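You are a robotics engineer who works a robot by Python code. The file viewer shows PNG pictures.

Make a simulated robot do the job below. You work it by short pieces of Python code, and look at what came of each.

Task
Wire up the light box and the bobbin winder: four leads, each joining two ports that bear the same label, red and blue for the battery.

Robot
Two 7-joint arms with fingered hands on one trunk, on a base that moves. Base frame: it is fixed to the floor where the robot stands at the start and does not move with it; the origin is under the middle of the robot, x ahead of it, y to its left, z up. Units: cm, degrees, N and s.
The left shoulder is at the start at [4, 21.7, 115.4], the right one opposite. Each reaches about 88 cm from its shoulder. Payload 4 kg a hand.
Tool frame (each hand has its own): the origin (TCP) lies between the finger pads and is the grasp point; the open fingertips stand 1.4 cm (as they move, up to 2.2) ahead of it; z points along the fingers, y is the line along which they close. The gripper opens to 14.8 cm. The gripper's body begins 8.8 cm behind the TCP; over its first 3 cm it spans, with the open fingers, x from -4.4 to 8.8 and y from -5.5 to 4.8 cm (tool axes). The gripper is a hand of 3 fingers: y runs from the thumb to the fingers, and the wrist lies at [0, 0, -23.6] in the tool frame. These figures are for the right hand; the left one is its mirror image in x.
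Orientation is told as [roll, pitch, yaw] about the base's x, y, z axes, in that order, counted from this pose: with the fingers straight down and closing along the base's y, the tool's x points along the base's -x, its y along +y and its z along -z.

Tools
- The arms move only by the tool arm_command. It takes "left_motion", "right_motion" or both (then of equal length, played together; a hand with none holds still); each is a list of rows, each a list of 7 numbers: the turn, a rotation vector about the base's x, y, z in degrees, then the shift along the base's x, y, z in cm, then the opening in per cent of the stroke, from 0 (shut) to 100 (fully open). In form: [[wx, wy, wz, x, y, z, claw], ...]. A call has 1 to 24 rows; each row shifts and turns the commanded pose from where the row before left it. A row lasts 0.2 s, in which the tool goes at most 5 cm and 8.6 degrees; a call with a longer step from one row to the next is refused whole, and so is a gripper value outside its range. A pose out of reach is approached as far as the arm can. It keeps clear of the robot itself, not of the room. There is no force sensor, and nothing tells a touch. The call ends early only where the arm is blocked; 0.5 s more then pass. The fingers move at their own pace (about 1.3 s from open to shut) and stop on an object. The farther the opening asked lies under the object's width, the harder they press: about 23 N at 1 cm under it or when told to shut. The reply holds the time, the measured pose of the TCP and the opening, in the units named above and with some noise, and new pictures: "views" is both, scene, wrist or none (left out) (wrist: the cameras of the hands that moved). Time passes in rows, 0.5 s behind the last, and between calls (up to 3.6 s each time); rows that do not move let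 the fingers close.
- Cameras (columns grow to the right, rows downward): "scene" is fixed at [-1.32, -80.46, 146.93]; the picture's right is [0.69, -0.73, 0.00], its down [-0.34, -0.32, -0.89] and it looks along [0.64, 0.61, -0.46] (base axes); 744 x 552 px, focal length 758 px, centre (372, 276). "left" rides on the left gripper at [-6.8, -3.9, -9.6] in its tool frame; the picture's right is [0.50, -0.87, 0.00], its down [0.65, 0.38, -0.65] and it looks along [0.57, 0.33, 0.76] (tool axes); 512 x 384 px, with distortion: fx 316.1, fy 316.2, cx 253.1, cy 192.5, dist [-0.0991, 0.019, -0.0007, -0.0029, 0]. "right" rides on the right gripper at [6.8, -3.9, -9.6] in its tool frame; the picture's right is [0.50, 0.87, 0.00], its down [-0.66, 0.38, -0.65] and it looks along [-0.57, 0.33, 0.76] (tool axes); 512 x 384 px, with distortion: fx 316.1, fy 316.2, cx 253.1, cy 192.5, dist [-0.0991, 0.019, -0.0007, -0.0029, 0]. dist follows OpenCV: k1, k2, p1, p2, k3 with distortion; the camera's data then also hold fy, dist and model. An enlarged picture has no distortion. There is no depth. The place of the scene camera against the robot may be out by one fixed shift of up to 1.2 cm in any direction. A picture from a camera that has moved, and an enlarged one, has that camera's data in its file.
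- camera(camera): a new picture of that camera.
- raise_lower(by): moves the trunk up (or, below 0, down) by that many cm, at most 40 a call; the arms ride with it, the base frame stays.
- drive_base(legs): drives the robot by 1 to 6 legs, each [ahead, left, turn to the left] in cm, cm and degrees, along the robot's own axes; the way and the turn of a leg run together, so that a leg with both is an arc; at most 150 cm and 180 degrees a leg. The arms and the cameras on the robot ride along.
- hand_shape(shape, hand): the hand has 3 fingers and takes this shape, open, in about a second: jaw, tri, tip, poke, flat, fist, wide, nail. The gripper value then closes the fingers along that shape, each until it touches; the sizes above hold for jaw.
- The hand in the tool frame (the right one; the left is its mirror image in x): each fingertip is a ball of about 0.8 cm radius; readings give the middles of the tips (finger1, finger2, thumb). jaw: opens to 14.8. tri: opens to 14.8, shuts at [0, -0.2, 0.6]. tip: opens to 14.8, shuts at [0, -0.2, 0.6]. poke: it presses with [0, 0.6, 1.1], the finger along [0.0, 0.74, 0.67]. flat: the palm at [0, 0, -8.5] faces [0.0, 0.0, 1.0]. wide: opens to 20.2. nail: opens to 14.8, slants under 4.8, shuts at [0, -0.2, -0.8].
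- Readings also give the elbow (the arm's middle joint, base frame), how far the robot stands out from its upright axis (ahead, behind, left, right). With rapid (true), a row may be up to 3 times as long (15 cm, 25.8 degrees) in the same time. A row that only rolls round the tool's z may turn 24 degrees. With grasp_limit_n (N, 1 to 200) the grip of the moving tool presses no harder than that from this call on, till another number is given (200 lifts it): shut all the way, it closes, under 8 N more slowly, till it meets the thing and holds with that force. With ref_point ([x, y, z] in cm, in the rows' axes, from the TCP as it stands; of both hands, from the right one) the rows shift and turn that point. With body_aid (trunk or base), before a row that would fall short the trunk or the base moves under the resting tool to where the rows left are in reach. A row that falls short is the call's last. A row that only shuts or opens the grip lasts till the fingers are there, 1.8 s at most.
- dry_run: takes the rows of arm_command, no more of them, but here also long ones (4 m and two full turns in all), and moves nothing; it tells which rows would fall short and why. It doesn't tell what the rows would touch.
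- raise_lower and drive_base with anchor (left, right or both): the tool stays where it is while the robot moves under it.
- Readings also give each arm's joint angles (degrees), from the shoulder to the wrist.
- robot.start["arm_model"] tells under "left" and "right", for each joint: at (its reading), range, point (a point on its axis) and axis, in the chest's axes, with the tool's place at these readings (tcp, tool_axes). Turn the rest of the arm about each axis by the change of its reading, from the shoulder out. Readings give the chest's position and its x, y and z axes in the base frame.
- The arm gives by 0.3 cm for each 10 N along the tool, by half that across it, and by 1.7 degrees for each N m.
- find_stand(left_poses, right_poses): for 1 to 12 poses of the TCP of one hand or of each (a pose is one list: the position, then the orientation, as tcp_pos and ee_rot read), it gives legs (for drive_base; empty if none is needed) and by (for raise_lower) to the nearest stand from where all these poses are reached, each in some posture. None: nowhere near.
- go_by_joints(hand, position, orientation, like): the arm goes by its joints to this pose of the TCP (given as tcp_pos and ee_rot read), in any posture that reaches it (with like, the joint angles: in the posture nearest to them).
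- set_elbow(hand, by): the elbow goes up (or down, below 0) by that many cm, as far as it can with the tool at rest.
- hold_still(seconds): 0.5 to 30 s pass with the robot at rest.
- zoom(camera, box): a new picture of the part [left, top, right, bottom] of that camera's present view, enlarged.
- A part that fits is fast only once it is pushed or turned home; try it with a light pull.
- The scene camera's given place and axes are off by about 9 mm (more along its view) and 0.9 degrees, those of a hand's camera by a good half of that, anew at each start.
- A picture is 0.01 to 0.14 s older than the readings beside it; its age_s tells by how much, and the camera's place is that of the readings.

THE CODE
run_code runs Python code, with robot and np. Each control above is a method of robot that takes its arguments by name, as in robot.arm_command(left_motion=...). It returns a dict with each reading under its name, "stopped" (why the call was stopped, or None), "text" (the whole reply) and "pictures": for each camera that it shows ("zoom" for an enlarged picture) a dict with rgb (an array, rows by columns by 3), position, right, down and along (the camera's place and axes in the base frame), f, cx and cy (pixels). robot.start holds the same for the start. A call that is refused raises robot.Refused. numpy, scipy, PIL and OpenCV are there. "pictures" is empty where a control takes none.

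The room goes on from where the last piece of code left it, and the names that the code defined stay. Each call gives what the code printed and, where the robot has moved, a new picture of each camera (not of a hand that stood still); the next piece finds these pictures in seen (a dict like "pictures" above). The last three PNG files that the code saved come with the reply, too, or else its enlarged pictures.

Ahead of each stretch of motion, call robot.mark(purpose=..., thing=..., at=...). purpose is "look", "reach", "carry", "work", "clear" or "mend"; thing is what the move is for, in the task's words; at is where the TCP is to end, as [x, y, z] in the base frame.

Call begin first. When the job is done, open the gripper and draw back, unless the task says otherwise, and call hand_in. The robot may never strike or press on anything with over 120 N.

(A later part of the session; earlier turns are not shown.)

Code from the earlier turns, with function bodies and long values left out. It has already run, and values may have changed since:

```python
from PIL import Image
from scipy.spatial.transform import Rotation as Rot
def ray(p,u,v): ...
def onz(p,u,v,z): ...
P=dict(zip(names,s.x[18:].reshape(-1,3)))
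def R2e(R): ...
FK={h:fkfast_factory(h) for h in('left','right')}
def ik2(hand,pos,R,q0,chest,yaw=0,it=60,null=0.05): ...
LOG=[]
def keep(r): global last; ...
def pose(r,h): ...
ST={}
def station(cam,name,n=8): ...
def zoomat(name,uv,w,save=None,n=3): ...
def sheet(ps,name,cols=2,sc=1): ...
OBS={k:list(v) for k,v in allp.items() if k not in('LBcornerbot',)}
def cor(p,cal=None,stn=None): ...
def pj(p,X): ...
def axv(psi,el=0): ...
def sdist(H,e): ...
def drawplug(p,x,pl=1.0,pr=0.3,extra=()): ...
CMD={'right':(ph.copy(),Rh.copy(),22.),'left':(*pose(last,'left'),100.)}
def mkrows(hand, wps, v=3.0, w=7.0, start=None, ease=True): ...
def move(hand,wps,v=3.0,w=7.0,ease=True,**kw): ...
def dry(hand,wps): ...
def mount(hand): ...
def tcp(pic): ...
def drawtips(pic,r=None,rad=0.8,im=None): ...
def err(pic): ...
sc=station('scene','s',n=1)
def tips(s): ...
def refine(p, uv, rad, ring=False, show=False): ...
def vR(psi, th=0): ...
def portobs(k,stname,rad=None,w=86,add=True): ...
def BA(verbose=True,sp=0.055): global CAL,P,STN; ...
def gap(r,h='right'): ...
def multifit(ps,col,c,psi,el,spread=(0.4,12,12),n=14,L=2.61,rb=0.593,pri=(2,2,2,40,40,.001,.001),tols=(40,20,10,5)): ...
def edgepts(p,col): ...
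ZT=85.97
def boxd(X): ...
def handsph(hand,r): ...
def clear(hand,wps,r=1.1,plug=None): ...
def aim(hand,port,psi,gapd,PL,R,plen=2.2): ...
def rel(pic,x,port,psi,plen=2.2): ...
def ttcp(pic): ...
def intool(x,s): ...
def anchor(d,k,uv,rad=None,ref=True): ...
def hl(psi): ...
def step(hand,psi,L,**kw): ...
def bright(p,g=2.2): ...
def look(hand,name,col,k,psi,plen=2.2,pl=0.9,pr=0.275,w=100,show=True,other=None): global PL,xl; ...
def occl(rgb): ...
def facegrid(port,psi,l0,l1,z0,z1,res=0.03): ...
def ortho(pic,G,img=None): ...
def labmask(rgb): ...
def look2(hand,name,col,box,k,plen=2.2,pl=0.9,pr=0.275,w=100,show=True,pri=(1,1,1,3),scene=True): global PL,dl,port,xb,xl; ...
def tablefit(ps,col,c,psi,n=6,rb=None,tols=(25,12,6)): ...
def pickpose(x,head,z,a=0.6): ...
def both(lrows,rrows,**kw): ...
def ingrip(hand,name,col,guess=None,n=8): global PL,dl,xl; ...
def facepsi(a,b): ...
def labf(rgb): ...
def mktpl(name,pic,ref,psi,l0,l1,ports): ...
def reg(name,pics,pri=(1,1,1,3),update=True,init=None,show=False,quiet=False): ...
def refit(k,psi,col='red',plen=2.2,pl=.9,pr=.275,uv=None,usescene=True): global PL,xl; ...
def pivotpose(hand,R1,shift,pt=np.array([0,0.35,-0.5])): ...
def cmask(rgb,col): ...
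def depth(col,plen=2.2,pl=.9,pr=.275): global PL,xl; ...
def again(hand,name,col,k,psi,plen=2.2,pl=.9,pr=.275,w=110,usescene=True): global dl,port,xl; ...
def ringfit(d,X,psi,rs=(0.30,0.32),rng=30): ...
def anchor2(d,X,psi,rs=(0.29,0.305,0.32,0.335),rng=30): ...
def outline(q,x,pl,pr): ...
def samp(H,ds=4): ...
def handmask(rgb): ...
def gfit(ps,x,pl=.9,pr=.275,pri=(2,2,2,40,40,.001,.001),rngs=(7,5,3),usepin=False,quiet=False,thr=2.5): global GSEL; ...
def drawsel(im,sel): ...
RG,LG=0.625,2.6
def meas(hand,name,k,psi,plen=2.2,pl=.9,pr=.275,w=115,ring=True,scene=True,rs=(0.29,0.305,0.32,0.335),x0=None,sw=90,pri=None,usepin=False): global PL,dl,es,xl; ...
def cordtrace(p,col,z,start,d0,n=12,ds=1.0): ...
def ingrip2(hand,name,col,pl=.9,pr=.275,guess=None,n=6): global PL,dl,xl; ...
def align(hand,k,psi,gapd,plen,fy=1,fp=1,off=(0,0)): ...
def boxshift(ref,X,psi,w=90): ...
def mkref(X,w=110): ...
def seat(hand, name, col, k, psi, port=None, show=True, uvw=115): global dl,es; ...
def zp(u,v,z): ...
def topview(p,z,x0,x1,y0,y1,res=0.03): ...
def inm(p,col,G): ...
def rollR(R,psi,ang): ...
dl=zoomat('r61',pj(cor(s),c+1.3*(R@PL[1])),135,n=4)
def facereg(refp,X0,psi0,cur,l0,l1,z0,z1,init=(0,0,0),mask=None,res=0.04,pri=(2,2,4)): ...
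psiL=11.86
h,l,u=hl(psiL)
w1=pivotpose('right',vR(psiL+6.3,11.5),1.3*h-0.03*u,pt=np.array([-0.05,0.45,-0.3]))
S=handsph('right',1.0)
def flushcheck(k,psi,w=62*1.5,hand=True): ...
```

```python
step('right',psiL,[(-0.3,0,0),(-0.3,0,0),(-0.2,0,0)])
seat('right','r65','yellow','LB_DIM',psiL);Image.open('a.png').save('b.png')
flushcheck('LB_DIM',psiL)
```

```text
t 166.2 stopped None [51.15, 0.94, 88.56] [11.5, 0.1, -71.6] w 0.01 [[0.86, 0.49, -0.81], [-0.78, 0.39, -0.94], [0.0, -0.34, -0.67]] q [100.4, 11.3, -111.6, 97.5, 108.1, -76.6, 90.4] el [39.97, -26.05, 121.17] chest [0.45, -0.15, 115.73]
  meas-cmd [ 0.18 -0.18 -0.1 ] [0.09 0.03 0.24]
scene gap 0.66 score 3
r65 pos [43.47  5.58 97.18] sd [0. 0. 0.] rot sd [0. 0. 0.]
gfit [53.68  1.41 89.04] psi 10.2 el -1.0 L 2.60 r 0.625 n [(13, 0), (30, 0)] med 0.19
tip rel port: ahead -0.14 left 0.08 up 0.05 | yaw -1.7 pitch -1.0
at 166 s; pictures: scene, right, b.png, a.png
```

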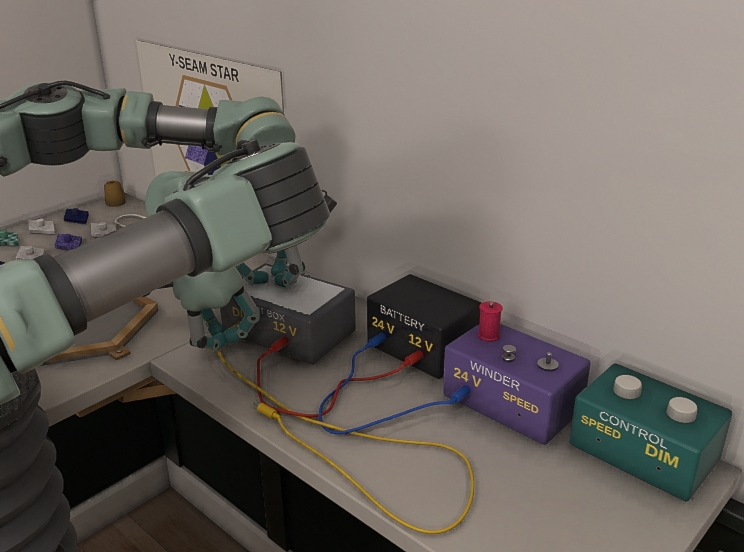

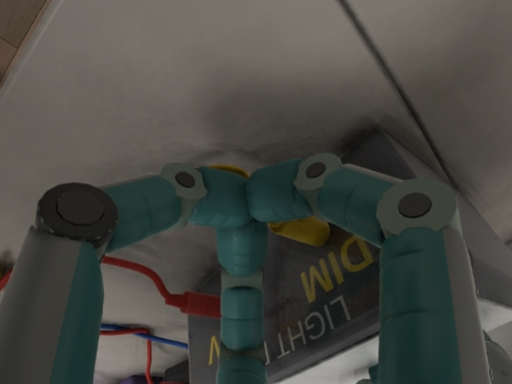

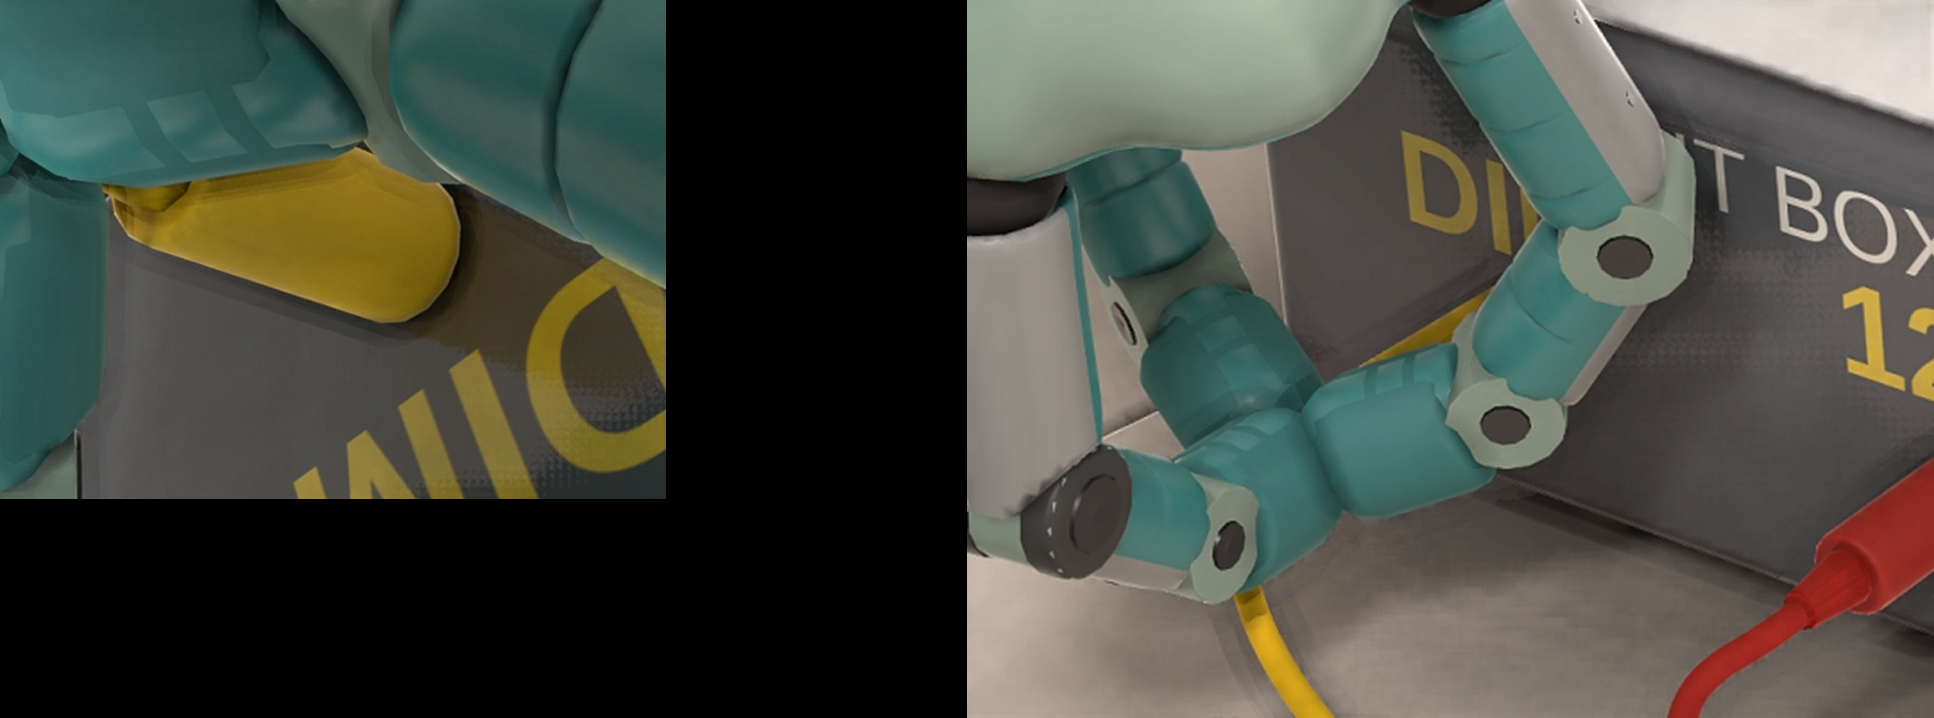

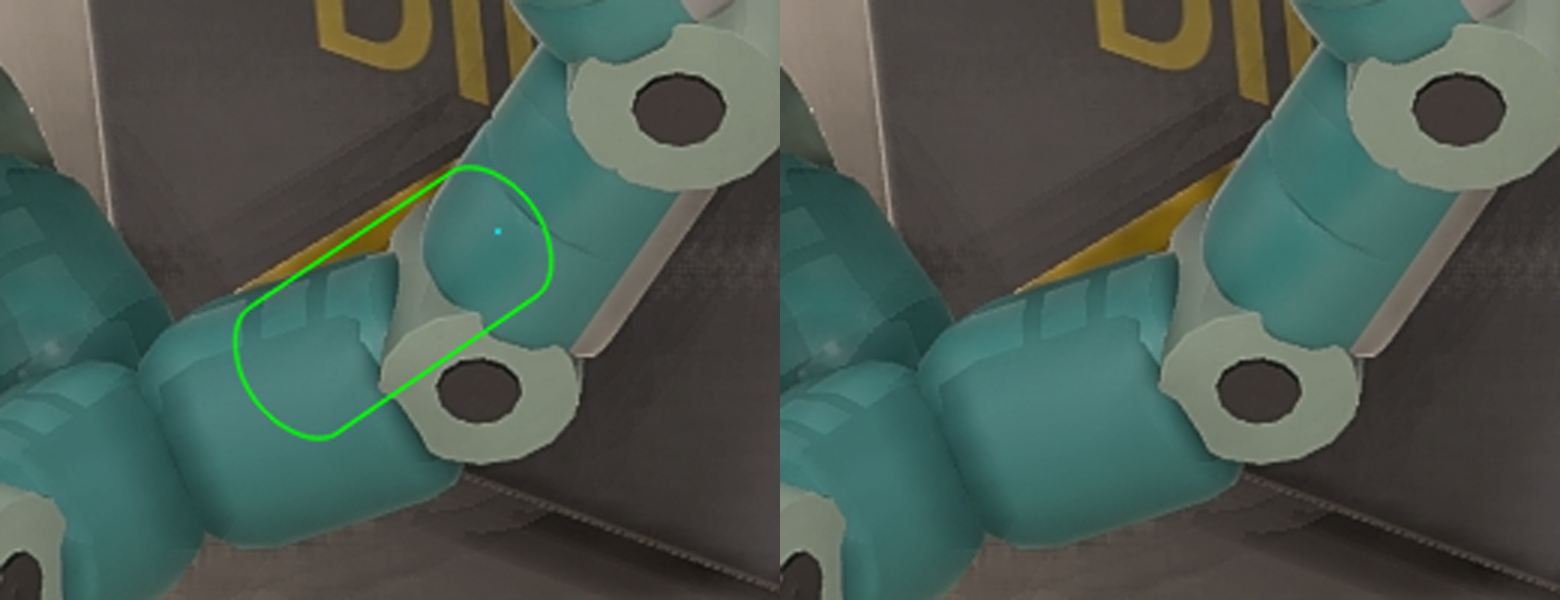

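```python
a=zoomat('s',(124,460),248,n=4);sl=station('left','l1',n=2);b=zoomat('l1',(330,320),240,n=3);sr=ST['r65']
sheet([bright(a,2.0),bright(b,1.8),bright(sr,1.6),bright(ST['r55'],1.6)],'a',sc=1)
for k in OBS:
    if 'white' in k: print(k,P.get(k))
e_=lambda R:list(map(float,R2e(R)))
print(robot.find_stand(left_poses=[[67.5,43,85.8]+e_(vR(-90,0)),[67.5,43,95]+e_(vR(-90,0))])['text'])
print(robot.find_stand(left_poses=[[61.8,-40.7,88.3]+e_(vR(-5,12)),[57,-40.7,88.3]+e_(vR(-5,8))],right_poses=[[64.3,-57.5,88.3]+e_(vR(7,12)),[64.3,-50.1,88.3]+e_(vR(7,12)),[46.3,-17.5,85.8]+e_(vR(100,0))])['text'])
```

```text
l1 pos [ 69.15  -1.33 103.07] sd [0. 0. 0.] rot sd [0. 0. 0.]
LBtopwhite_fr [57.92 -9.34 93.55]
LBtopwhite_fl [55.51  5.61 93.55]
LBtopwhite_br [66.84 -7.9  93.55]
LBtopwhite_bl [64.49  7.07 93.55]
legs: [[22.5, -7.5, 0.0]]
by: -10.0
legs: [[22.5, -22.5, 0.0]]
by: 10.0
at 166 s; pictures: scene, a.png
```

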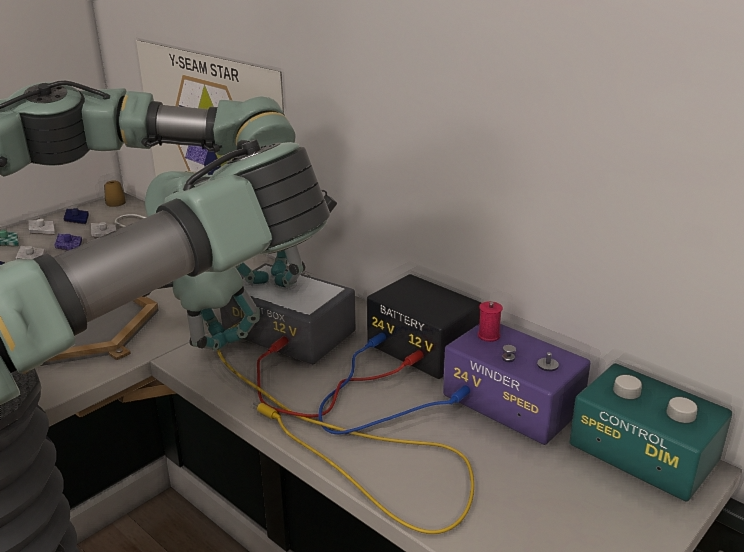

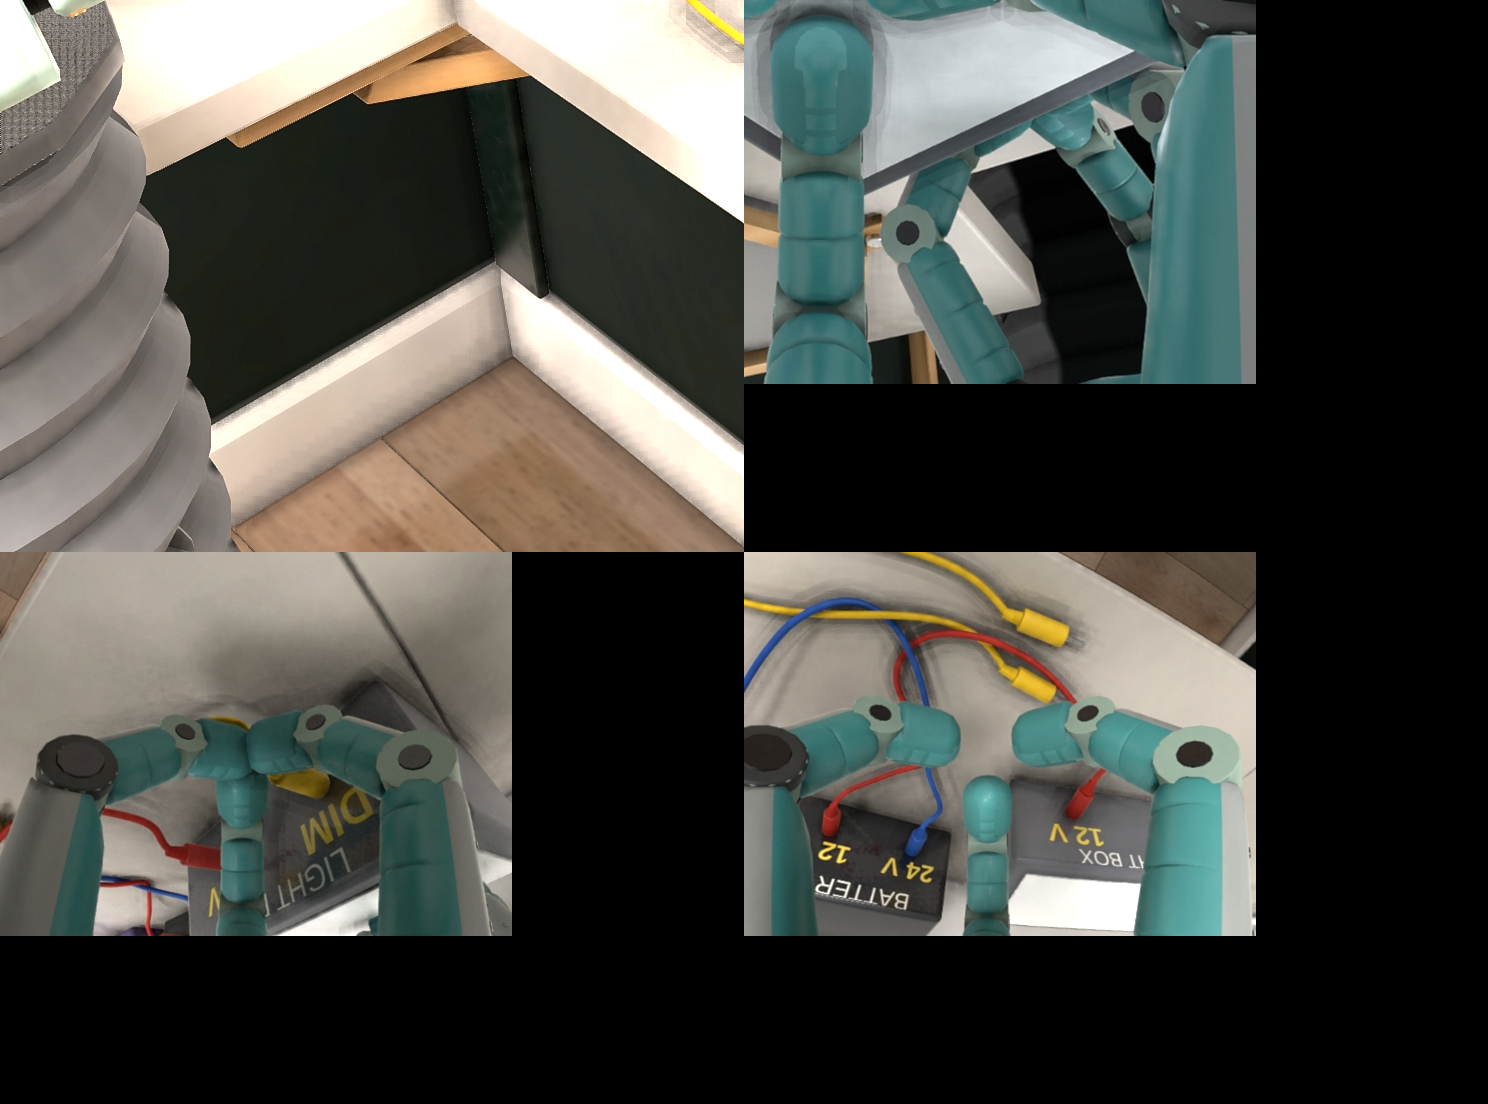

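```python
def sim(hand,q,wps,base,z=115.5,n=6):
    C=Rot.from_euler('z',base[2],degrees=True).as_matrix();chest=np.array([base[0],base[1],z])+C@[0.5,0,0];out=[]
    p,R,_,_=FK[hand](np.array(q,float));p=C@p+chest;R=C@R
    for p1,R1 in wps:
        em=0
        for t in np.linspace(0,1,n+1)[1:]:
            Rt=Rot.from_rotvec(t*Rot.from_matrix(R1@R.T).as_rotvec()).as_matrix()@R
            q,e,el=ik2(hand,p+t*(np.array(p1)-p),Rt,q,chest,base[2],it=25,null=0.02);em=max(em,e)
        p,R=np.array(p1,float),R1;print('  ',np.round(p1),'err %.2f'%em,q.round(0),'el',el.round(0))
    return q
ql=last['left_joint angles'];qr=last['right_joint angles']
for base in [(0,0,0),(7,0,0),(9,-2,0),(0,0,-25),(5,-2,-20),(4,-4,-25)]:
    print(base);sim('left',ql,[([60,15,102],vR(30,0)),([66,35,100],vR(-50,0)),([67.5,43,95],vR(-90,0)),([67.5,43,85.8],vR(-90,0)),([67.5,45,105],vR(-80,10)),([67,43,135],vR(-30,60))],base)
```

```text
(0, 0, 0)
   [ 60  15 102] err 0.00 [ 109.   20. -110.   67. -100.  104. -140.] el [ 38.  32. 126.]
   [ 66  35 100] err 46.90 [ 105.   23. -126.   31.  -90.  106. -171.] el [ 38.  34. 123.]
   [68. 43. 95.] err 76.08 [  96.   24. -123.   14.  -90.  106. -171.] el [ 38.  34. 118.]
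   [68. 43. 86.] err 75.63 [  87.   24. -117.   13.  -90.   96. -171.] el [ 38.  35. 113.]
   [ 68.  45. 105.] err 77.59 [ 108.   34. -119.   27.  -85.  113. -171.] el [ 37.  36. 122.]
   [ 67  43 135] err 71.70 [ 123.   45.  -87.   35.  -89.   90. -171.] el [ 27.  45. 131.]
(7, 0, 0)
   [ 60  15 102] err 0.00 [ 112.   28. -108.   89. -101.  101. -125.] el [ 42.  37. 128.]
   [ 66  35 100] err 35.16 [ 116.   37. -129.   68.  -90.   94. -171.] el [ 39.  42. 127.]
   [68. 43. 95.] err 63.12 [ 108.   40. -129.   54.  -90.   93. -171.] el [ 40.  43. 123.]
   [68. 43. 86.] err 62.63 [  97.   40. -125.   52.  -90.   83. -171.] el [ 41.  43. 118.]
   [ 68.  45. 105.] err 69.73 [ 112.   39. -125.   36.  -90.  113. -171.] el [ 39.  43. 125.]
   [ 67  43 135] err 65.54 [ 129.   59.  -89.   62.  -90.   87. -171.] el [ 28.  51. 129.]
(9, -2, 0)
   [ 60  15 102] err 0.00 [ 113.   33. -108.   95. -102.  101. -123.] el [ 43.  37. 128.]
   [ 66  35 100] err 34.71 [ 119.   41. -131.   73.  -90.   93. -171.] el [ 39.  42. 128.]
   [68. 43. 95.] err 62.64 [ 111.   44. -131.   59.  -90.   91. -171.] el [ 40.  43. 124.]
   [68. 43. 86.] err 62.14 [  99.   44. -127.   58.  -90.   81. -171.] el [ 41.  43. 118.]
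   [ 68.  45. 105.] err 69.05 [ 115.   43. -126.   41.  -90.  111. -171.] el [ 39.  43. 126.]
   [ 67  43 135] err 65.47 [ 131.   62.  -91.   62.  -90.   90. -171.] el [ 28.  50. 129.]
(0, 0, -25)
   [ 60  15 102] err 0.00 [ 120.   59. -115.   95. -110.  109. -127.] el [ 43.  37. 125.]
   [ 66  35 100] err 37.62 [ 135.   63. -146.   67.  -96.  100. -171.] el [ 39.  41. 126.]
   [68. 43. 95.] err 65.68 [ 124.   66. -146.   52.  -92.   96. -171.] el [ 40.  41. 123.]
   [68. 43. 86.] err 64.75 [ 106.   69. -136.   54.  -89.   82. -171.] el [ 41.  42. 118.]
   [ 68.  45. 105.] err 73.90 [ 128.   62. -146.   31.  -91.  117. -171.] el [ 41.  40. 125.]
   [ 67  43 135] err 70.68 [ 169.   78. -126.   64. -110.   99. -171.] el [ 31.  48. 125.]
(5, -2, -20)
   [ 60  15 102] err 0.00 [ 120.   58. -113.  104. -109.  108. -122.] el [ 44.  38. 125.]
   [ 66  35 100] err 35.36 [ 138.   64. -146.   77.  -96.   99. -171.] el [ 40.  43. 127.]
   [68. 43. 95.] err 63.84 [ 128.   66. -146.   62.  -93.   95. -171.] el [ 41.  43. 124.]
   [68. 43. 86.] err 62.97 [ 114.   69. -144.   65.  -90.   78. -171.] el [ 41.  43. 119.]
   [ 68.  45. 105.] err 70.53 [ 134.   63. -146.   44.  -93.  115. -171.] el [ 41.  42. 126.]
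   [ 67  43 135] err 67.35 [ 169.   78. -124.   68. -107.  101. -171.] el [ 32.  49. 125.]
(4, -4, -25)
   [ 60  15 102] err 0.00 [ 123.   68. -115.  105. -114.  113. -127.] el [ 44.  38. 124.]
   [ 66  35 100] err 40.15 [ 146.   71. -146.   72. -103.  108. -171.] el [ 40.  41. 125.]
   [68. 43. 95.] err 68.83 [ 130.   70. -146.   53.  -97.  103. -171.] el [ 42.  40. 123.]
   [68. 43. 86.] err 67.79 [ 118.   76. -146.   60.  -92.   82. -171.] el [ 41.  41. 118.]
   [ 68.  45. 105.] err 80.02 [ 129.   63. -146.   25.  -97.  128. -171.] el [ 44.  36. 125.]
   [ 67  43 135] err 80.31 [ 169.   82. -114.   64. -125.  114. -171.] el [ 34.  45. 123.]
at 166 s; pictures: none, as the robot has not moved
```

```python
def tiltR(head,az,ang):
    # vertical hand with that heading, wrist tipped towards azimuth az
    return Rot.from_rotvec(np.radians(ang)*axv(az+90)).as_matrix()@vR(head,0)
def losd(hand,q,base,X,z=115.5):
    C=Rot.from_euler('z',base[2],degrees=True).as_matrix();chest=np.array([base[0],base[1],z]);p,R,ps,ax=FK[hand](np.array(q,float));J=[C@ps[i]+chest for i in(1,3,5,6)]
    o=cor(sc)['position'];d=(X-o)/np.linalg.norm(X-o);S=np.concatenate([a+np.linspace(0,1,8)[:,None]*(b-a) for a,b in zip(J[:-1],J[1:])]);v=S-o
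    return np.linalg.norm(v-np.outer(v@d,d),axis=1).min()
for base in [(18,-18,-12),(16,-15,-20),(14,-14,-27)]:
    print(base)
    q=sim('left',ql,[([58,10,102],vR(150,0)),([63,30,100],vR(220,0)),([67.5,43,95],vR(270,0)),([67.5,43,85.8],vR(270,0)),([68,43,108],tiltR(270,215,10)),([68,40,131],tiltR(260,215,40)),([56,20,133],tiltR(180,200,15)),([50,-5,133],tiltR(100,180,0)),([51,-30,133],tiltR(20,130,20)),([60,-55,128],tiltR(-15,125,55)),([46.5,-52,113],tiltR(-10,120,20)),([50,-41,96],vR(-7,8)),([61.7,-40.7,88.3],vR(-5,12))],base)
    q=qr
    for wp in [[([50,-30,100],vR(0,0)),([56,-55,85.8],vR(0,0))],[([64.2,-50.1,88.3],vR(8,12))],[([50,-30,98],vR(60,0)),([46.3,-17.5,85.8],vR(100,0))],[([50,-35,98],vR(50,0)),([64.2,-57.5,88.3],vR(8,12))]]:
        q=sim('right',q,wp,base);print('     los %.1f'%losd('right',q,base,np.array(wp[-1][0])+[2,0,.6]))
```

```text
(18, -18, -12)
   [ 58  10 102] err 0.00 [ 118.   75. -101.  129. -116.  121.   -5.] el [ 44.  34. 121.]
   [ 63  30 100] err 0.00 [ 104.   90.  -90.  100. -136.  132.   14.] el [ 37.  37. 116.]
   [68. 43. 95.] err 0.00 [  90.   84.  -84.   64. -132.  118.   42.] el [ 41.  36. 116.]
   [68. 43. 86.] err 0.00 [  73.   83.  -83.   63. -117.   96.   52.] el [ 41.  36. 114.]
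   [ 68  43 108] err 0.00 [ 105.   84.  -75.   70. -161.  143.   28.] el [ 40.  36. 118.]
   [ 68  40 131] err 0.66 [ 168.   73. -121.   81. -163.  140.   27.] el [ 38.  35. 128.]
   [ 56  20 133] err 11.71 [ 169.   58. -137.   95. -136.  163.  -42.] el [ 39.  30. 136.]
   [ 50  -5 133] err 7.31 [ 155.   37. -100.   96.  -93.  148.  -62.] el [ 44.  19. 143.]
   [ 51 -30 133] err 0.00 [ 142.   11.  -81.   87.  -90.  115. -101.] el [ 49.   2. 145.]
   [ 60 -55 128] err 0.00 [ 129.   -9.  -88.   78. -114.   67. -100.] el [ 52. -12. 138.]
   [ 46. -52. 113.] err 0.00 [ 128.  -20.  -90.   79.  -93.   85. -103.] el [ 49. -18. 136.]
   [ 50 -41  96] err 0.00 [ 114.  -14. -106.   97.  -99.   83.  -93.] el [ 55. -16. 129.]
   [ 62. -41.  88.] err 0.00 [ 103.  -12. -115.   83. -108.   79. -102.] el [ 58. -15. 122.]
   [ 50 -30 100] err 0.00 [ 117.   21. -104.  127.  134.  -86.  113.] el [ 46. -57. 131.]
   [ 56. -55.  86.] err 0.00 [  90.   54. -103.  111.  114.  -94.   74.] el [ 35. -72. 115.]
     los 1.8
   [ 64. -50.  88.] err 0.00 [ 85.  47. -91. 107. 105. -93.  70.] el [ 39. -70. 113.]
     los 2.6
   [ 50 -30  98] err 0.00 [ 104.   22.  -93.  128.  133. -101.   64.] el [ 48. -58. 124.]
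   [ 46. -18.  86.] err 0.00 [  87.   -1. -101.  122.  113.  -99.   42.] el [ 54. -44. 113.]
     los 3.9
   [ 50 -35  98] err 0.00 [ 110.   30. -101.  130.  131.  -94.   63.] el [ 45. -62. 126.]
   [ 64. -58.  88.] err 0.00 [ 87.  54. -94. 101. 107. -88.  55.] el [ 35. -72. 114.]
     los 3.0
(16, -15, -20)
   [ 58  10 102] err 0.00 [ 119.   81. -100.  131. -119.  126.   -3.] el [ 47.  35. 119.]
   [ 63  30 100] err 0.00 [  95.   98.  -79.  104. -136.  134.   17.] el [ 38.  39. 116.]
   [68. 43. 95.] err 0.00 [  74.   94.  -71.   71. -129.  116.   48.] el [ 40.  38. 117.]
   [68. 43. 86.] err 0.00 [  58.   93.  -74.   70. -109.   90.   59.] el [ 41.  38. 116.]
   [ 68  43 108] err 0.00 [  34.  102.  -20.   76. -132.  123.   47.] el [ 38.  38. 123.]
   [ 68  40 131] err 0.00 [  26.  128.   -8.   85. -114.  100.   56.] el [ 31.  34. 137.]
   [ 56  20 133] err 0.00 [ 22. 145.   1.  95. -85. 121. -20.] el [ 26.  27. 144.]
   [ 50  -5 133] err 0.59 [ -8. 146.  53.  97. -75. 132. -60.] el [ 39.  19. 147.]
   [ 51 -30 133] err 15.65 [-33. 146.  88.  91. -84. 107. -95.] el [ 50.  15. 142.]
   [ 60 -55 128] err 35.79 [ -52.  146.   87.  100. -126.   72.  -82.] el [ 57.  12. 135.]
   [ 46. -52. 113.] err 38.72 [ -57.  146.   89.  106. -103.   83.  -79.] el [ 59.  12. 133.]
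   [ 50 -41  96] err 37.49 [ -65.  146.   78.  114. -110.   87.  -78.] el [ 61.  11. 129.]
   [ 62. -41.  88.] err 34.05 [ -65.  146.   66.  104. -116.   78.  -84.] el [ 61.  11. 128.]
   [ 50 -30 100] err 0.00 [ 114.   17. -102.  118.  135.  -90.  102.] el [ 40. -56. 130.]
   [ 56. -55.  86.] err 0.00 [ 88.  43. -98.  97. 117. -97.  63.] el [ 32. -68. 114.]
     los 1.4
   [ 64. -50.  88.] err 0.00 [ 83.  36. -87.  93. 107. -94.  58.] el [ 35. -65. 112.]
     los 1.1
   [ 50 -30  98] err 0.00 [ 102.   18.  -92.  119.  134. -104.   53.] el [ 42. -57. 123.]
   [ 46. -18.  86.] err 0.00 [  86.   -2.  -99.  117.  114. -101.   31.] el [ 48. -45. 113.]
     los 4.2
   [ 50 -35  98] err 0.00 [ 107.   26. -100.  120.  132.  -97.   51.] el [ 39. -60. 125.]
   [ 64. -58.  88.] err 0.00 [ 85.  41. -90.  85. 110. -89.  43.] el [ 33. -67. 113.]
     los 2.0
(14, -14, -27)
   [ 58  10 102] err 0.00 [ 119.   89.  -97.  132. -124.  134.   -8.] el [ 47.  34. 117.]
   [ 63  30 100] err 0.00 [  85.  106.  -72.  104. -132.  129.   19.] el [ 37.  39. 117.]
   [68. 43. 95.] err 0.00 [  64.  103.  -68.   70. -118.  107.   51.] el [ 40.  38. 119.]
   [68. 43. 86.] err 0.00 [ 51. 101. -77.  69. -98.  82.  60.] el [ 42.  37. 118.]
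   [ 68  43 108] err 0.00 [  30.  118.  -41.   75. -100.   97.   56.] el [ 37.  36. 130.]
   [ 68  40 131] err 0.00 [  30.  139.  -25.   85. -100.   88.   59.] el [ 29.  31. 140.]
   [ 56  20 133] err 0.04 [ 27. 146.  -5.  95. -89. 124. -21.] el [ 27.  27. 144.]
   [ 50  -5 133] err 0.19 [ -2. 146.  43.  97. -74. 132. -61.] el [ 39.  19. 147.]
   [ 51 -30 133] err 12.28 [-34. 146.  87.  90. -89. 113. -96.] el [ 52.  11. 142.]
   [ 60 -55 128] err 30.80 [ -54.  146.   87.   95. -127.   76.  -89.] el [ 59.   8. 134.]
   [ 46. -52. 113.] err 34.42 [ -60.  146.   88.  102. -106.   89.  -84.] el [ 60.   7. 132.]
   [ 50 -41  96] err 33.01 [ -65.  146.   75.  110. -109.   88.  -82.] el [ 62.   6. 128.]
   [ 62. -41.  88.] err 28.85 [ -65.  146.   63.   99. -113.   76.  -88.] el [ 62.   6. 128.]
   [ 50 -30 100] err 0.00 [ 111.   11. -100.  108.  136.  -93.   94.] el [ 36. -54. 128.]
   [ 56. -55.  86.] err 0.00 [  85.   30.  -94.   83.  118. -100.   56.] el [ 30. -64. 113.]
     los 2.7
   [ 64. -50.  88.] err 0.00 [ 81.  23. -83.  78. 107. -97.  49.] el [ 33. -61. 111.]
     los 3.4
   [ 50 -30  98] err 0.00 [  99.   11.  -90.  109.  134. -108.   45.] el [ 38. -55. 122.]
   [ 46. -18.  86.] err 0.00 [  84.   -6.  -97.  109.  115. -103.   21.] el [ 43. -45. 112.]
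     los 3.2
   [ 50 -35  98] err 0.00 [105.  18. -98. 109. 133. -99.  43.] el [ 35. -58. 125.]
   [ 64. -58.  88.] err 0.00 [ 84.  27. -87.  69. 111. -92.  35.] el [ 32. -63. 112.]
     los 5.1
at 166 s; pictures: none, as the robot has not moved
```

```python
q=cor(sc);o=q['position']
for uv in[(73,500),(55,430),(40,378)]:
    _,d=ray(q,*uv);t=-(o[:2]@d[:2])/(d[:2]@d[:2]);print('trunk edge',uv,(o+t*d).round(1),np.linalg.norm((o+t*d)[:2]).round(1))
for uv in[(283,70),(290,238),(137,40)]:
    _,d=ray(q,*uv);print('poster if x=77',(o+d*(77-o[0])/d[0]).round(1))
print('poster foot on table?',onz(q,290,241,ZT),'corner',onz(q,123,193,ZT), 'table corner',onz(q,152,364,ZT))
QV=Rot.from_euler('z',120,degrees=True).as_matrix()
def LR(Rv): return Rv@QV     # real left-hand orientation for a 'right-hand like' virtual frame
Rt=LR(vR(0,0));print('left cam in virtual frame',vR(0,0).T@Rt@mount('left')[0],'right',mount('right')[0])
def dryat(hand,wps,base,dz=0,first=None):
    C=Rot.from_euler('z',base[2],degrees=True).as_matrix();b=np.array([base[0],base[1],0.]);rows=[];p,R,c=CMD[hand]
    for w in wps:
        p1=C.T@(np.array(w[0],float)-b)-[0,0,w[2] if len(w)>2 else 0];R1=C.T@w[1]
        rows.append([*map(float,np.degrees(Rot.from_matrix(R1@R.T).as_rotvec())),*map(float,p1-p),15]);p,R=p1,R1
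    print(robot.dry_run(**{hand+'_motion':rows})['text'])
Lw=[([58,10,103],vR(110,0)),([64,32,101],LR(vR(-75,0))),([67.3,42.5,95],LR(vR(-75,0))),([67.3,42.5,85.8],LR(vR(-75,0))),([67.5,43,105],LR(tiltR(-75,215,5))),([68,41,133],LR(tiltR(-70,215,20)),15),([53,15,134],LR(vR(-55,0)),15),([51,-20,134],LR(vR(-30,5)),15),([60,-55,129],LR(tiltR(-10,125,35)),15),([46.5,-52,113],LR(tiltR(0,120,15)),15),([50,-41,96],LR(vR(8,8)),15),([61.7,-40.7,88.3],LR(vR(8,12)),15)]
for base in[(14,-14,-27),(16,-15,-20)]:
    print(base);dryat('left',Lw,base)
```

```text
trunk edge (73, 500) [22.4 -7.4 83.1] 23.6
trunk edge (55, 430) [22.3 -7.4 93.5] 23.5
trunk edge (40, 378) [ 22.2  -7.3 100.6] 23.3
poster if x=77 [ 77.   15.1 121.2]
poster if x=77 [77.  16.  91.5]
poster if x=77 [ 77.   58.8 120.7]
poster foot on table? [83.85 24.37 85.97] corner [75.3  71.72 85.97] table corner [42.31  6.77 85.97]
left cam in virtual frame [ 6.8  -3.93 -9.6 ] right [ 6.8  -3.92 -9.6 ]
(14, -14, -27)
left hand would fall short: row 8, 9, 10, 11, 12 (row 8: joint 2 at its end (1 is at the shoulder); short by 1.0 cm and 0.0 degrees; the last pose is in reach with the trunk moved by 15.0 cm; with body_aid the robot looks for a place from which the rows are in reach)
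left fingertips at the last pose, as now bent (base frame): [[53.2, -3.3, 73.9], [55.8, -3.1, 74.5], [54.3, -0.8, 74.4]]
(16, -15, -20)
left hand would fall short: row 8, 9, 10, 11, 12 (row 8: joint 2 at its end (1 is at the shoulder); short by 4.5 cm and 2.0 degrees; no clear posture reaches the last pose from here; it does with the base 10.0 cm ahead and 0.0 to the left; it does with the tool turned by [-11.0, -10.0, -3.0] degrees about the base axes; with body_aid the robot looks for a place from which the rows are in reach)
left fingertips at the last pose, as now bent (base frame): [[50.2, -9.5, 73.9], [52.8, -9.6, 74.5], [51.6, -7.1, 74.4]]
at 166 s; pictures: scene
```

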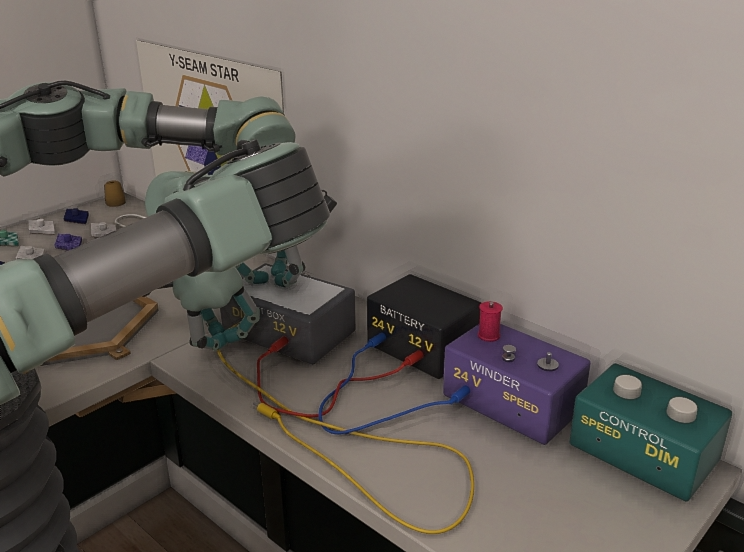

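```python
q=cor(b);o=np.array(q['position'])
print('corner',onz(q,1036-744,292,ZT),'edge',onz(q,960-744,188,ZT),onz(q,940-744,322,ZT))
for uv in[(975-744,180),(998-744,330),(1003-744,375)]:
    _,d=ray(q,*uv);t=-(o[:2]@d[:2])/(d[:2]@d[:2]);print('trunk edge',uv,(o+t*d).round(1),np.linalg.norm((o+t*d)[:2]).round(1))
Lw=[([58,10,103],vR(110,0)),([62,30,101],LR(vR(-80,0))),([67.3,42.5,95],LR(vR(-75,0))),([67.3,42.5,85.8],LR(vR(-75,0))),([67.5,43,105],LR(tiltR(-75,215,8))),([68,41,133],LR(tiltR(-70,215,25)),15),([52,22,135],LR(vR(-55,0)),15),([44,0,135],LR(vR(-30,5)),15)]
dryat('left',Lw,(0,0,-25))
Lw2=[([58,10,103],vR(110,0)),([52,-5,125],LR(vR(-55,0)),15),([51,-20,135],LR(vR(-30,5)),15),([60,-55,129],LR(tiltR(-10,125,40)),15),([46.5,-52,113],LR(tiltR(0,120,15)),15),([50,-41,96],LR(vR(8,8)),15),([61.7,-40.7,88.3],LR(vR(8,12)),15)]
for base in[(10,-17,-18),(11,-19,-22)]:
    print(base);dryat('left',Lw2,base)
    dryat('left',[(w[0],w[1]) for w in Lw2[:1]+Lw2[4:]],base)
```

```text
corner [26.88  7.63 85.97] edge [40.88  7.08 85.97] [25.61 14.87 85.97]
trunk edge (231, 180) [ 4.5 16.3 63.5] 16.9
trunk edge (254, 330) [ 4.9 16.9 79.7] 17.6
trunk edge (259, 375) [ 5.  17.2 83.5] 17.9
every row is in reach
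left fingertips at the last pose, as now bent (base frame): [[38.2, 18.6, 120.8], [40.4, 17.1, 121.1], [40.7, 19.8, 121.0]]
(10, -17, -18)
left hand would fall short: row 4, 5, 6, 7 (row 4: the arm would meet the other arm; short by 20.9 cm and 23.0 degrees; no clear posture reaches the last pose from here; it does with the base -7.1 cm ahead and -7.1 to the left and the trunk moved by -15.0; it does with the tool turned by [-2.0, -30.0, -3.0] degrees about the base axes; with body_aid the robot looks for a place from which the rows are in reach)
left fingertips at the last pose, as now bent (base frame): [[54.9, -7.5, 73.9], [57.5, -7.7, 74.5], [56.4, -5.2, 74.4]]
left hand would fall short: row 2, 3, 4 (row 2: the arm would meet the other arm; short by 28.6 cm and 58.0 degrees; the last pose is in reach with the trunk moved by -20.0 cm; with body_aid the robot looks for a place from which the rows are in reach)
left fingertips at the last pose, as now bent (base frame): [[54.9, -7.5, 88.9], [57.6, -7.7, 89.5], [56.4, -5.2, 89.4]]
(11, -19, -22)
left hand would fall short: row 4, 5, 6, 7 (row 4: the arm would meet the other arm; short by 19.3 cm and 21.0 degrees; the last pose is in reach with the trunk moved by 15.0 cm; with body_aid the robot looks for a place from which the rows are in reach)
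left fingertips at the last pose, as now bent (base frame): [[53.6, -2.1, 73.9], [56.3, -2.2, 74.5], [55.0, 0.2, 74.4]]
left hand would fall short: row 2, 3, 4 (row 2: the arm would meet the other arm; short by 22.3 cm and 46.0 degrees; the last pose is in reach with the trunk moved by -30.0 cm; with body_aid the robot looks for a place from which the rows are in reach)
left fingertips at the last pose, as now bent (base frame): [[53.6, -2.1, 88.9], [56.3, -2.2, 89.5], [55.0, 0.2, 89.4]]
at 166 s; pictures: scene
```

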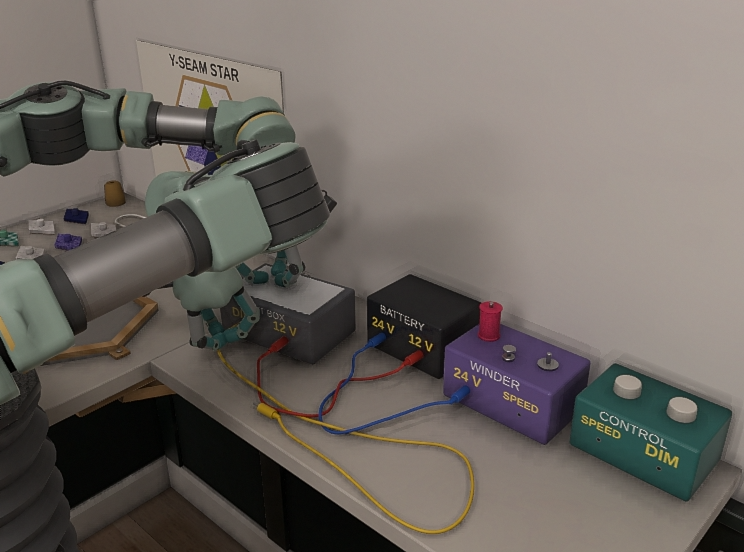

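```python
p,R,c=CMD['right'];pl_,Rl,cl=CMD['left'];h,l,u=hl(psiL)
robot.mark(purpose='clear',thing='yellow lead',at=[30,-23,91])
r0=[[0,0,0,0,0,0,9],[0,0,0,*map(float,-0.2*h+0.4*u),13],[0,0,0,*map(float,-0.4*h+1.2*u),16],[0,0,0,*map(float,-1.2*h+2.0*u),16]]
l0=[[0]*6+[15]]*2+[[0,0,0,0,0,0.6,15],[0,0,0,0,0,1.6,15]]
p1=p-1.8*h+3.6*u
rw=[(np.array([42,-6,95.]),vR(15,6),16),(np.array([30,-23,91.]),vR(5,0),16)]
lw=[(np.array([61,8,100.]),vR(105,0),15),(np.array([61,28,101.]),LR(vR(-80,0)),15)]
rr=mkrows('right',rw,v=3,w=6,start=(p1,R,16));lr=mkrows('left',lw,v=3,w=6.5,start=(pl_+[0,0,2.2],Rl,15))
both(l0+lr,r0+rr)
wz=zoomat('s',(160,228),124,n=8)
flushcheck('LB_DIM',psiL,hand=False)
sheet([bright(wz,1.3)],'b',cols=1,sc=1.6)
```

```text
t 170.7 stopped None [60.98, 26.9, 100.92] [-0.1, 0.1, 67.1] w 2.13 [[-1.53, 0.88, -0.78], [1.6, 0.9, -0.77], [-0.01, -1.91, -0.8]] q [106.3, 32.7, -104.0, 65.5, -111.4, 110.6, -27.6] el [35.05, 39.05, 123.38] chest [0.56, -0.09, 115.14]
t 170.7 stopped None [31.28, -21.52, 91.4] [0.3, 0.2, -84.1] w 2.27 [[1.71, 0.98, -0.77], [-1.68, 1.02, -0.82], [0.03, -1.92, -0.81]] q [117.1, 48.5, -124.4, 144.6, 111.9, -80.2, 108.0] el [27.76, -47.37, 125.35] chest [0.56, -0.09, 115.14]
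gfit [53.84  1.33 88.96] psi 11.9 el 0.0 L 2.60 r 0.625 n [(0, 0)] med nan
tip rel port: ahead 0.00 left 0.00 up 0.00 | yaw 0.0 pitch 0.0
at 171 s; pictures: scene, right, left, a.png, b.png
```

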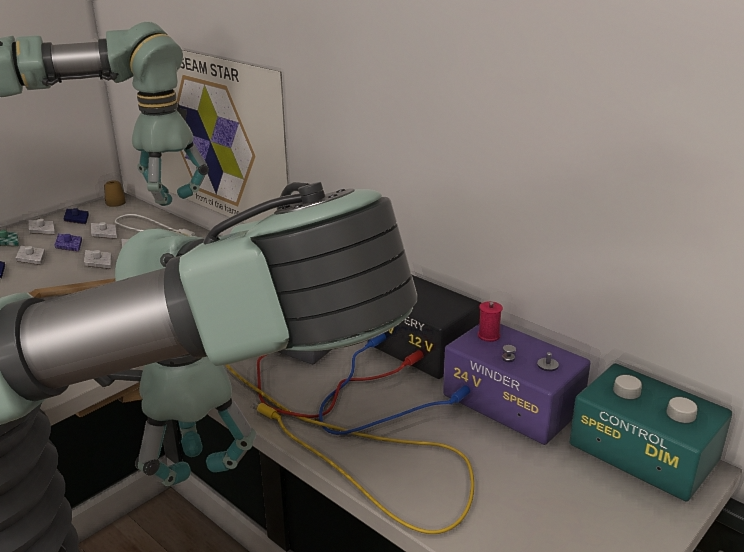

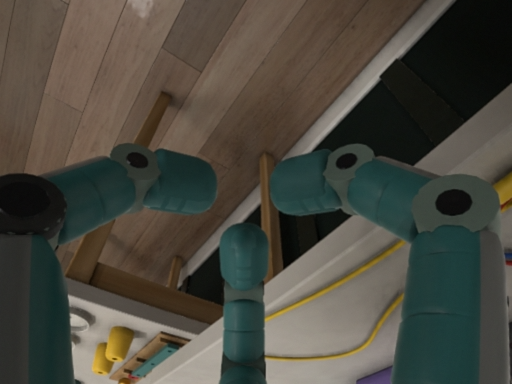

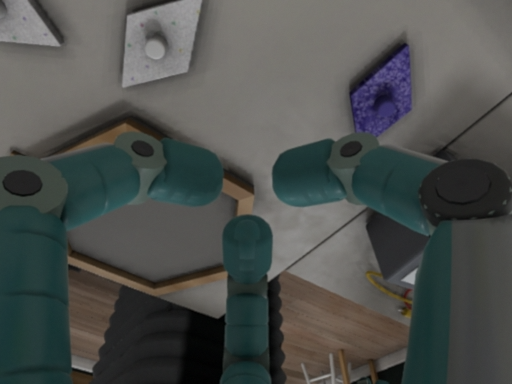

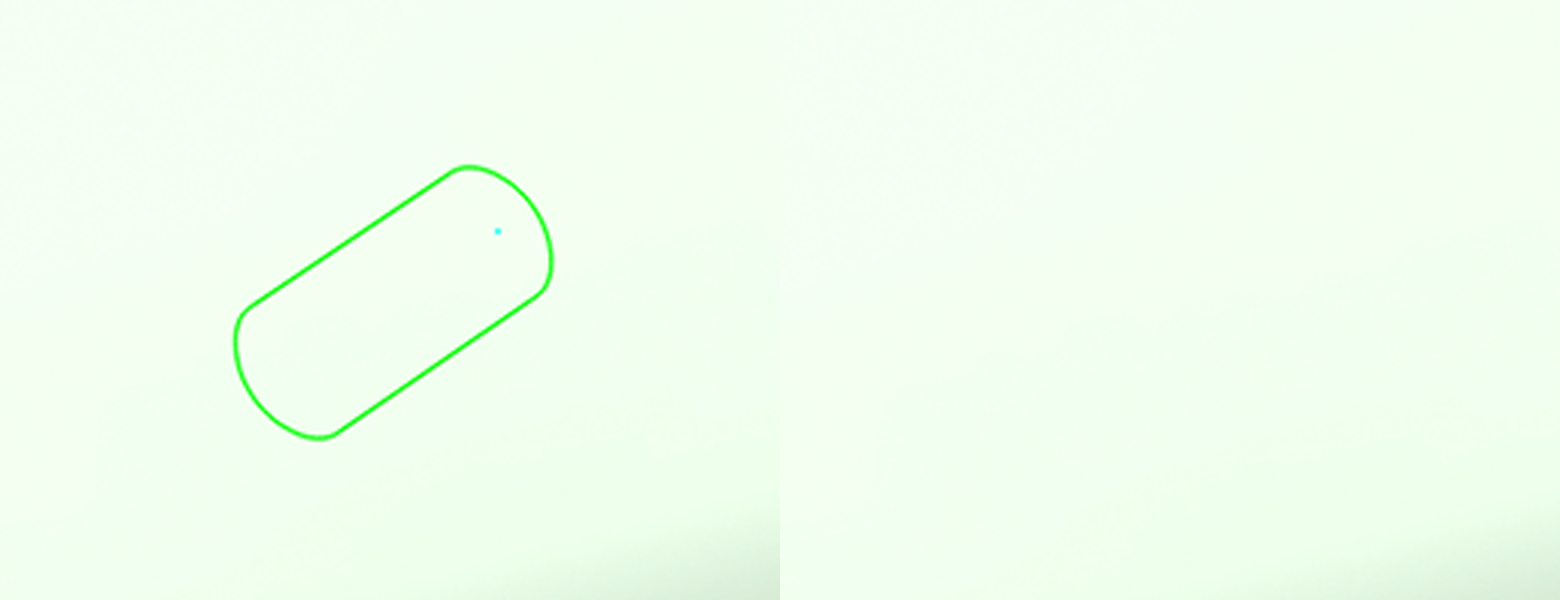

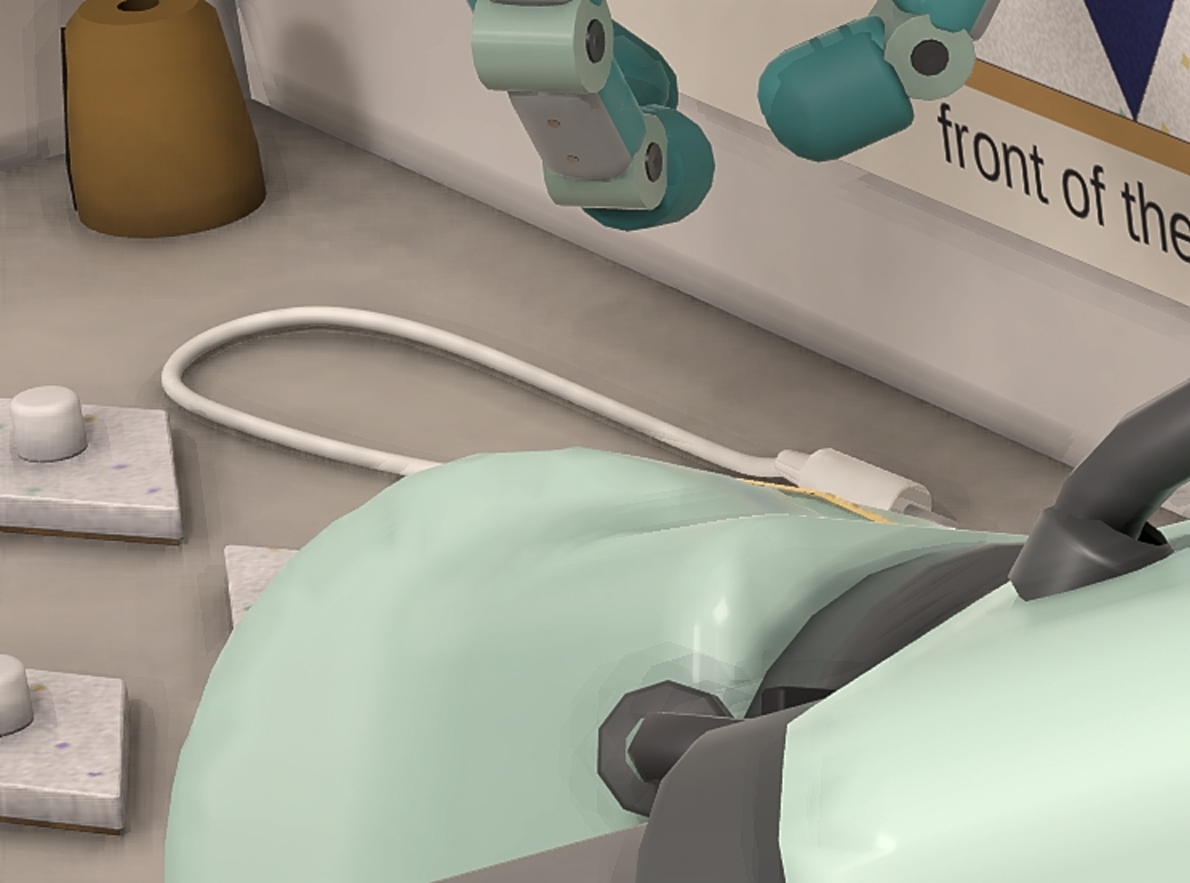

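```python
print([l for l in LOG[-1]['text'].split('\n') if 'short' in l or 'row' in l])
for hnd in('left','right'): CMD[hnd]=(*pose(LOG[-1],hnd),CMD[hnd][2])
Lw=[([64,36,99],LR(vR(-78,0))),([67.3,42.5,95],LR(vR(-75,0))),([67.3,42.5,85.8],LR(vR(-75,0))),([67.5,43,105],LR(tiltR(-75,210,12))),([68,41,133],LR(tiltR(-70,205,45))),([56,22,135],LR(tiltR(-55,185,35))),([47,5,135],LR(tiltR(-35,165,25)))]
dryat('left',Lw,(0,0,-25))
Lw2=[([60,10,115],LR(tiltR(-60,180,15))),([55,-7,135],LR(tiltR(-28,170,25))),([56,-35,134],LR(tiltR(-15,140,42))),([60,-55,129],LR(tiltR(-10,125,55))),([46.5,-52,113],LR(tiltR(0,120,25))),([50,-41,96],LR(vR(8,8))),([61.7,-40.7,88.3],LR(vR(8,12)))]
for base in[(10,-17,-18),(12,-20,-20),(10,-20,-28)]:
    print(base);dryat('left',Lw2,base)
q=cor(ST.get('r66') or station('right','r66',n=1));print('legs',onz(q,166,97,0),onz(q,266,157,0),onz(q,178,260,0))
```

```text
['right hand out of reach, approached as far as the arm can: row 16 (row 16: joint 4 at its end (1 is at the shoulder); short by 0.8 cm and 0.0 degrees)']
every row is in reach
left fingertips at the last pose, as now bent (base frame): [[38.5, 24.7, 135.0], [40.8, 22.6, 135.8], [41.3, 25.8, 136.3]]
(10, -17, -18)
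every row is in reach
left fingertips at the last pose, as now bent (base frame): [[54.8, -7.4, 88.7], [57.9, -7.7, 89.3], [56.5, -4.7, 89.3]]
(12, -20, -20)
every row is in reach
left fingertips at the last pose, as now bent (base frame): [[52.1, -3.3, 88.7], [55.2, -3.6, 89.3], [53.7, -0.6, 89.3]]
(10, -20, -28)
left hand would fall short: row 1 (row 1: joint 1, 6 at its end (1 is at the shoulder); short by 1.3 cm and 1.0 degrees; another posture of the arm reaches the last pose; with body_aid the robot looks for a place from which the rows are in reach)
left fingertips at the last pose, as now bent (base frame): [[53.8, 4.9, 88.7], [57.0, 5.1, 89.3], [55.1, 7.8, 89.3]]
r66 pos [ 26.6 -15.3 100.9] sd [0. 0. 0.] rot sd [0. 0. 0.]
legs [ 28.76 -67.59   0.  ] [ 70.82 -67.52   0.  ] [  72.6  -145.21    0.  ]
at 171 s; pictures: scene
```

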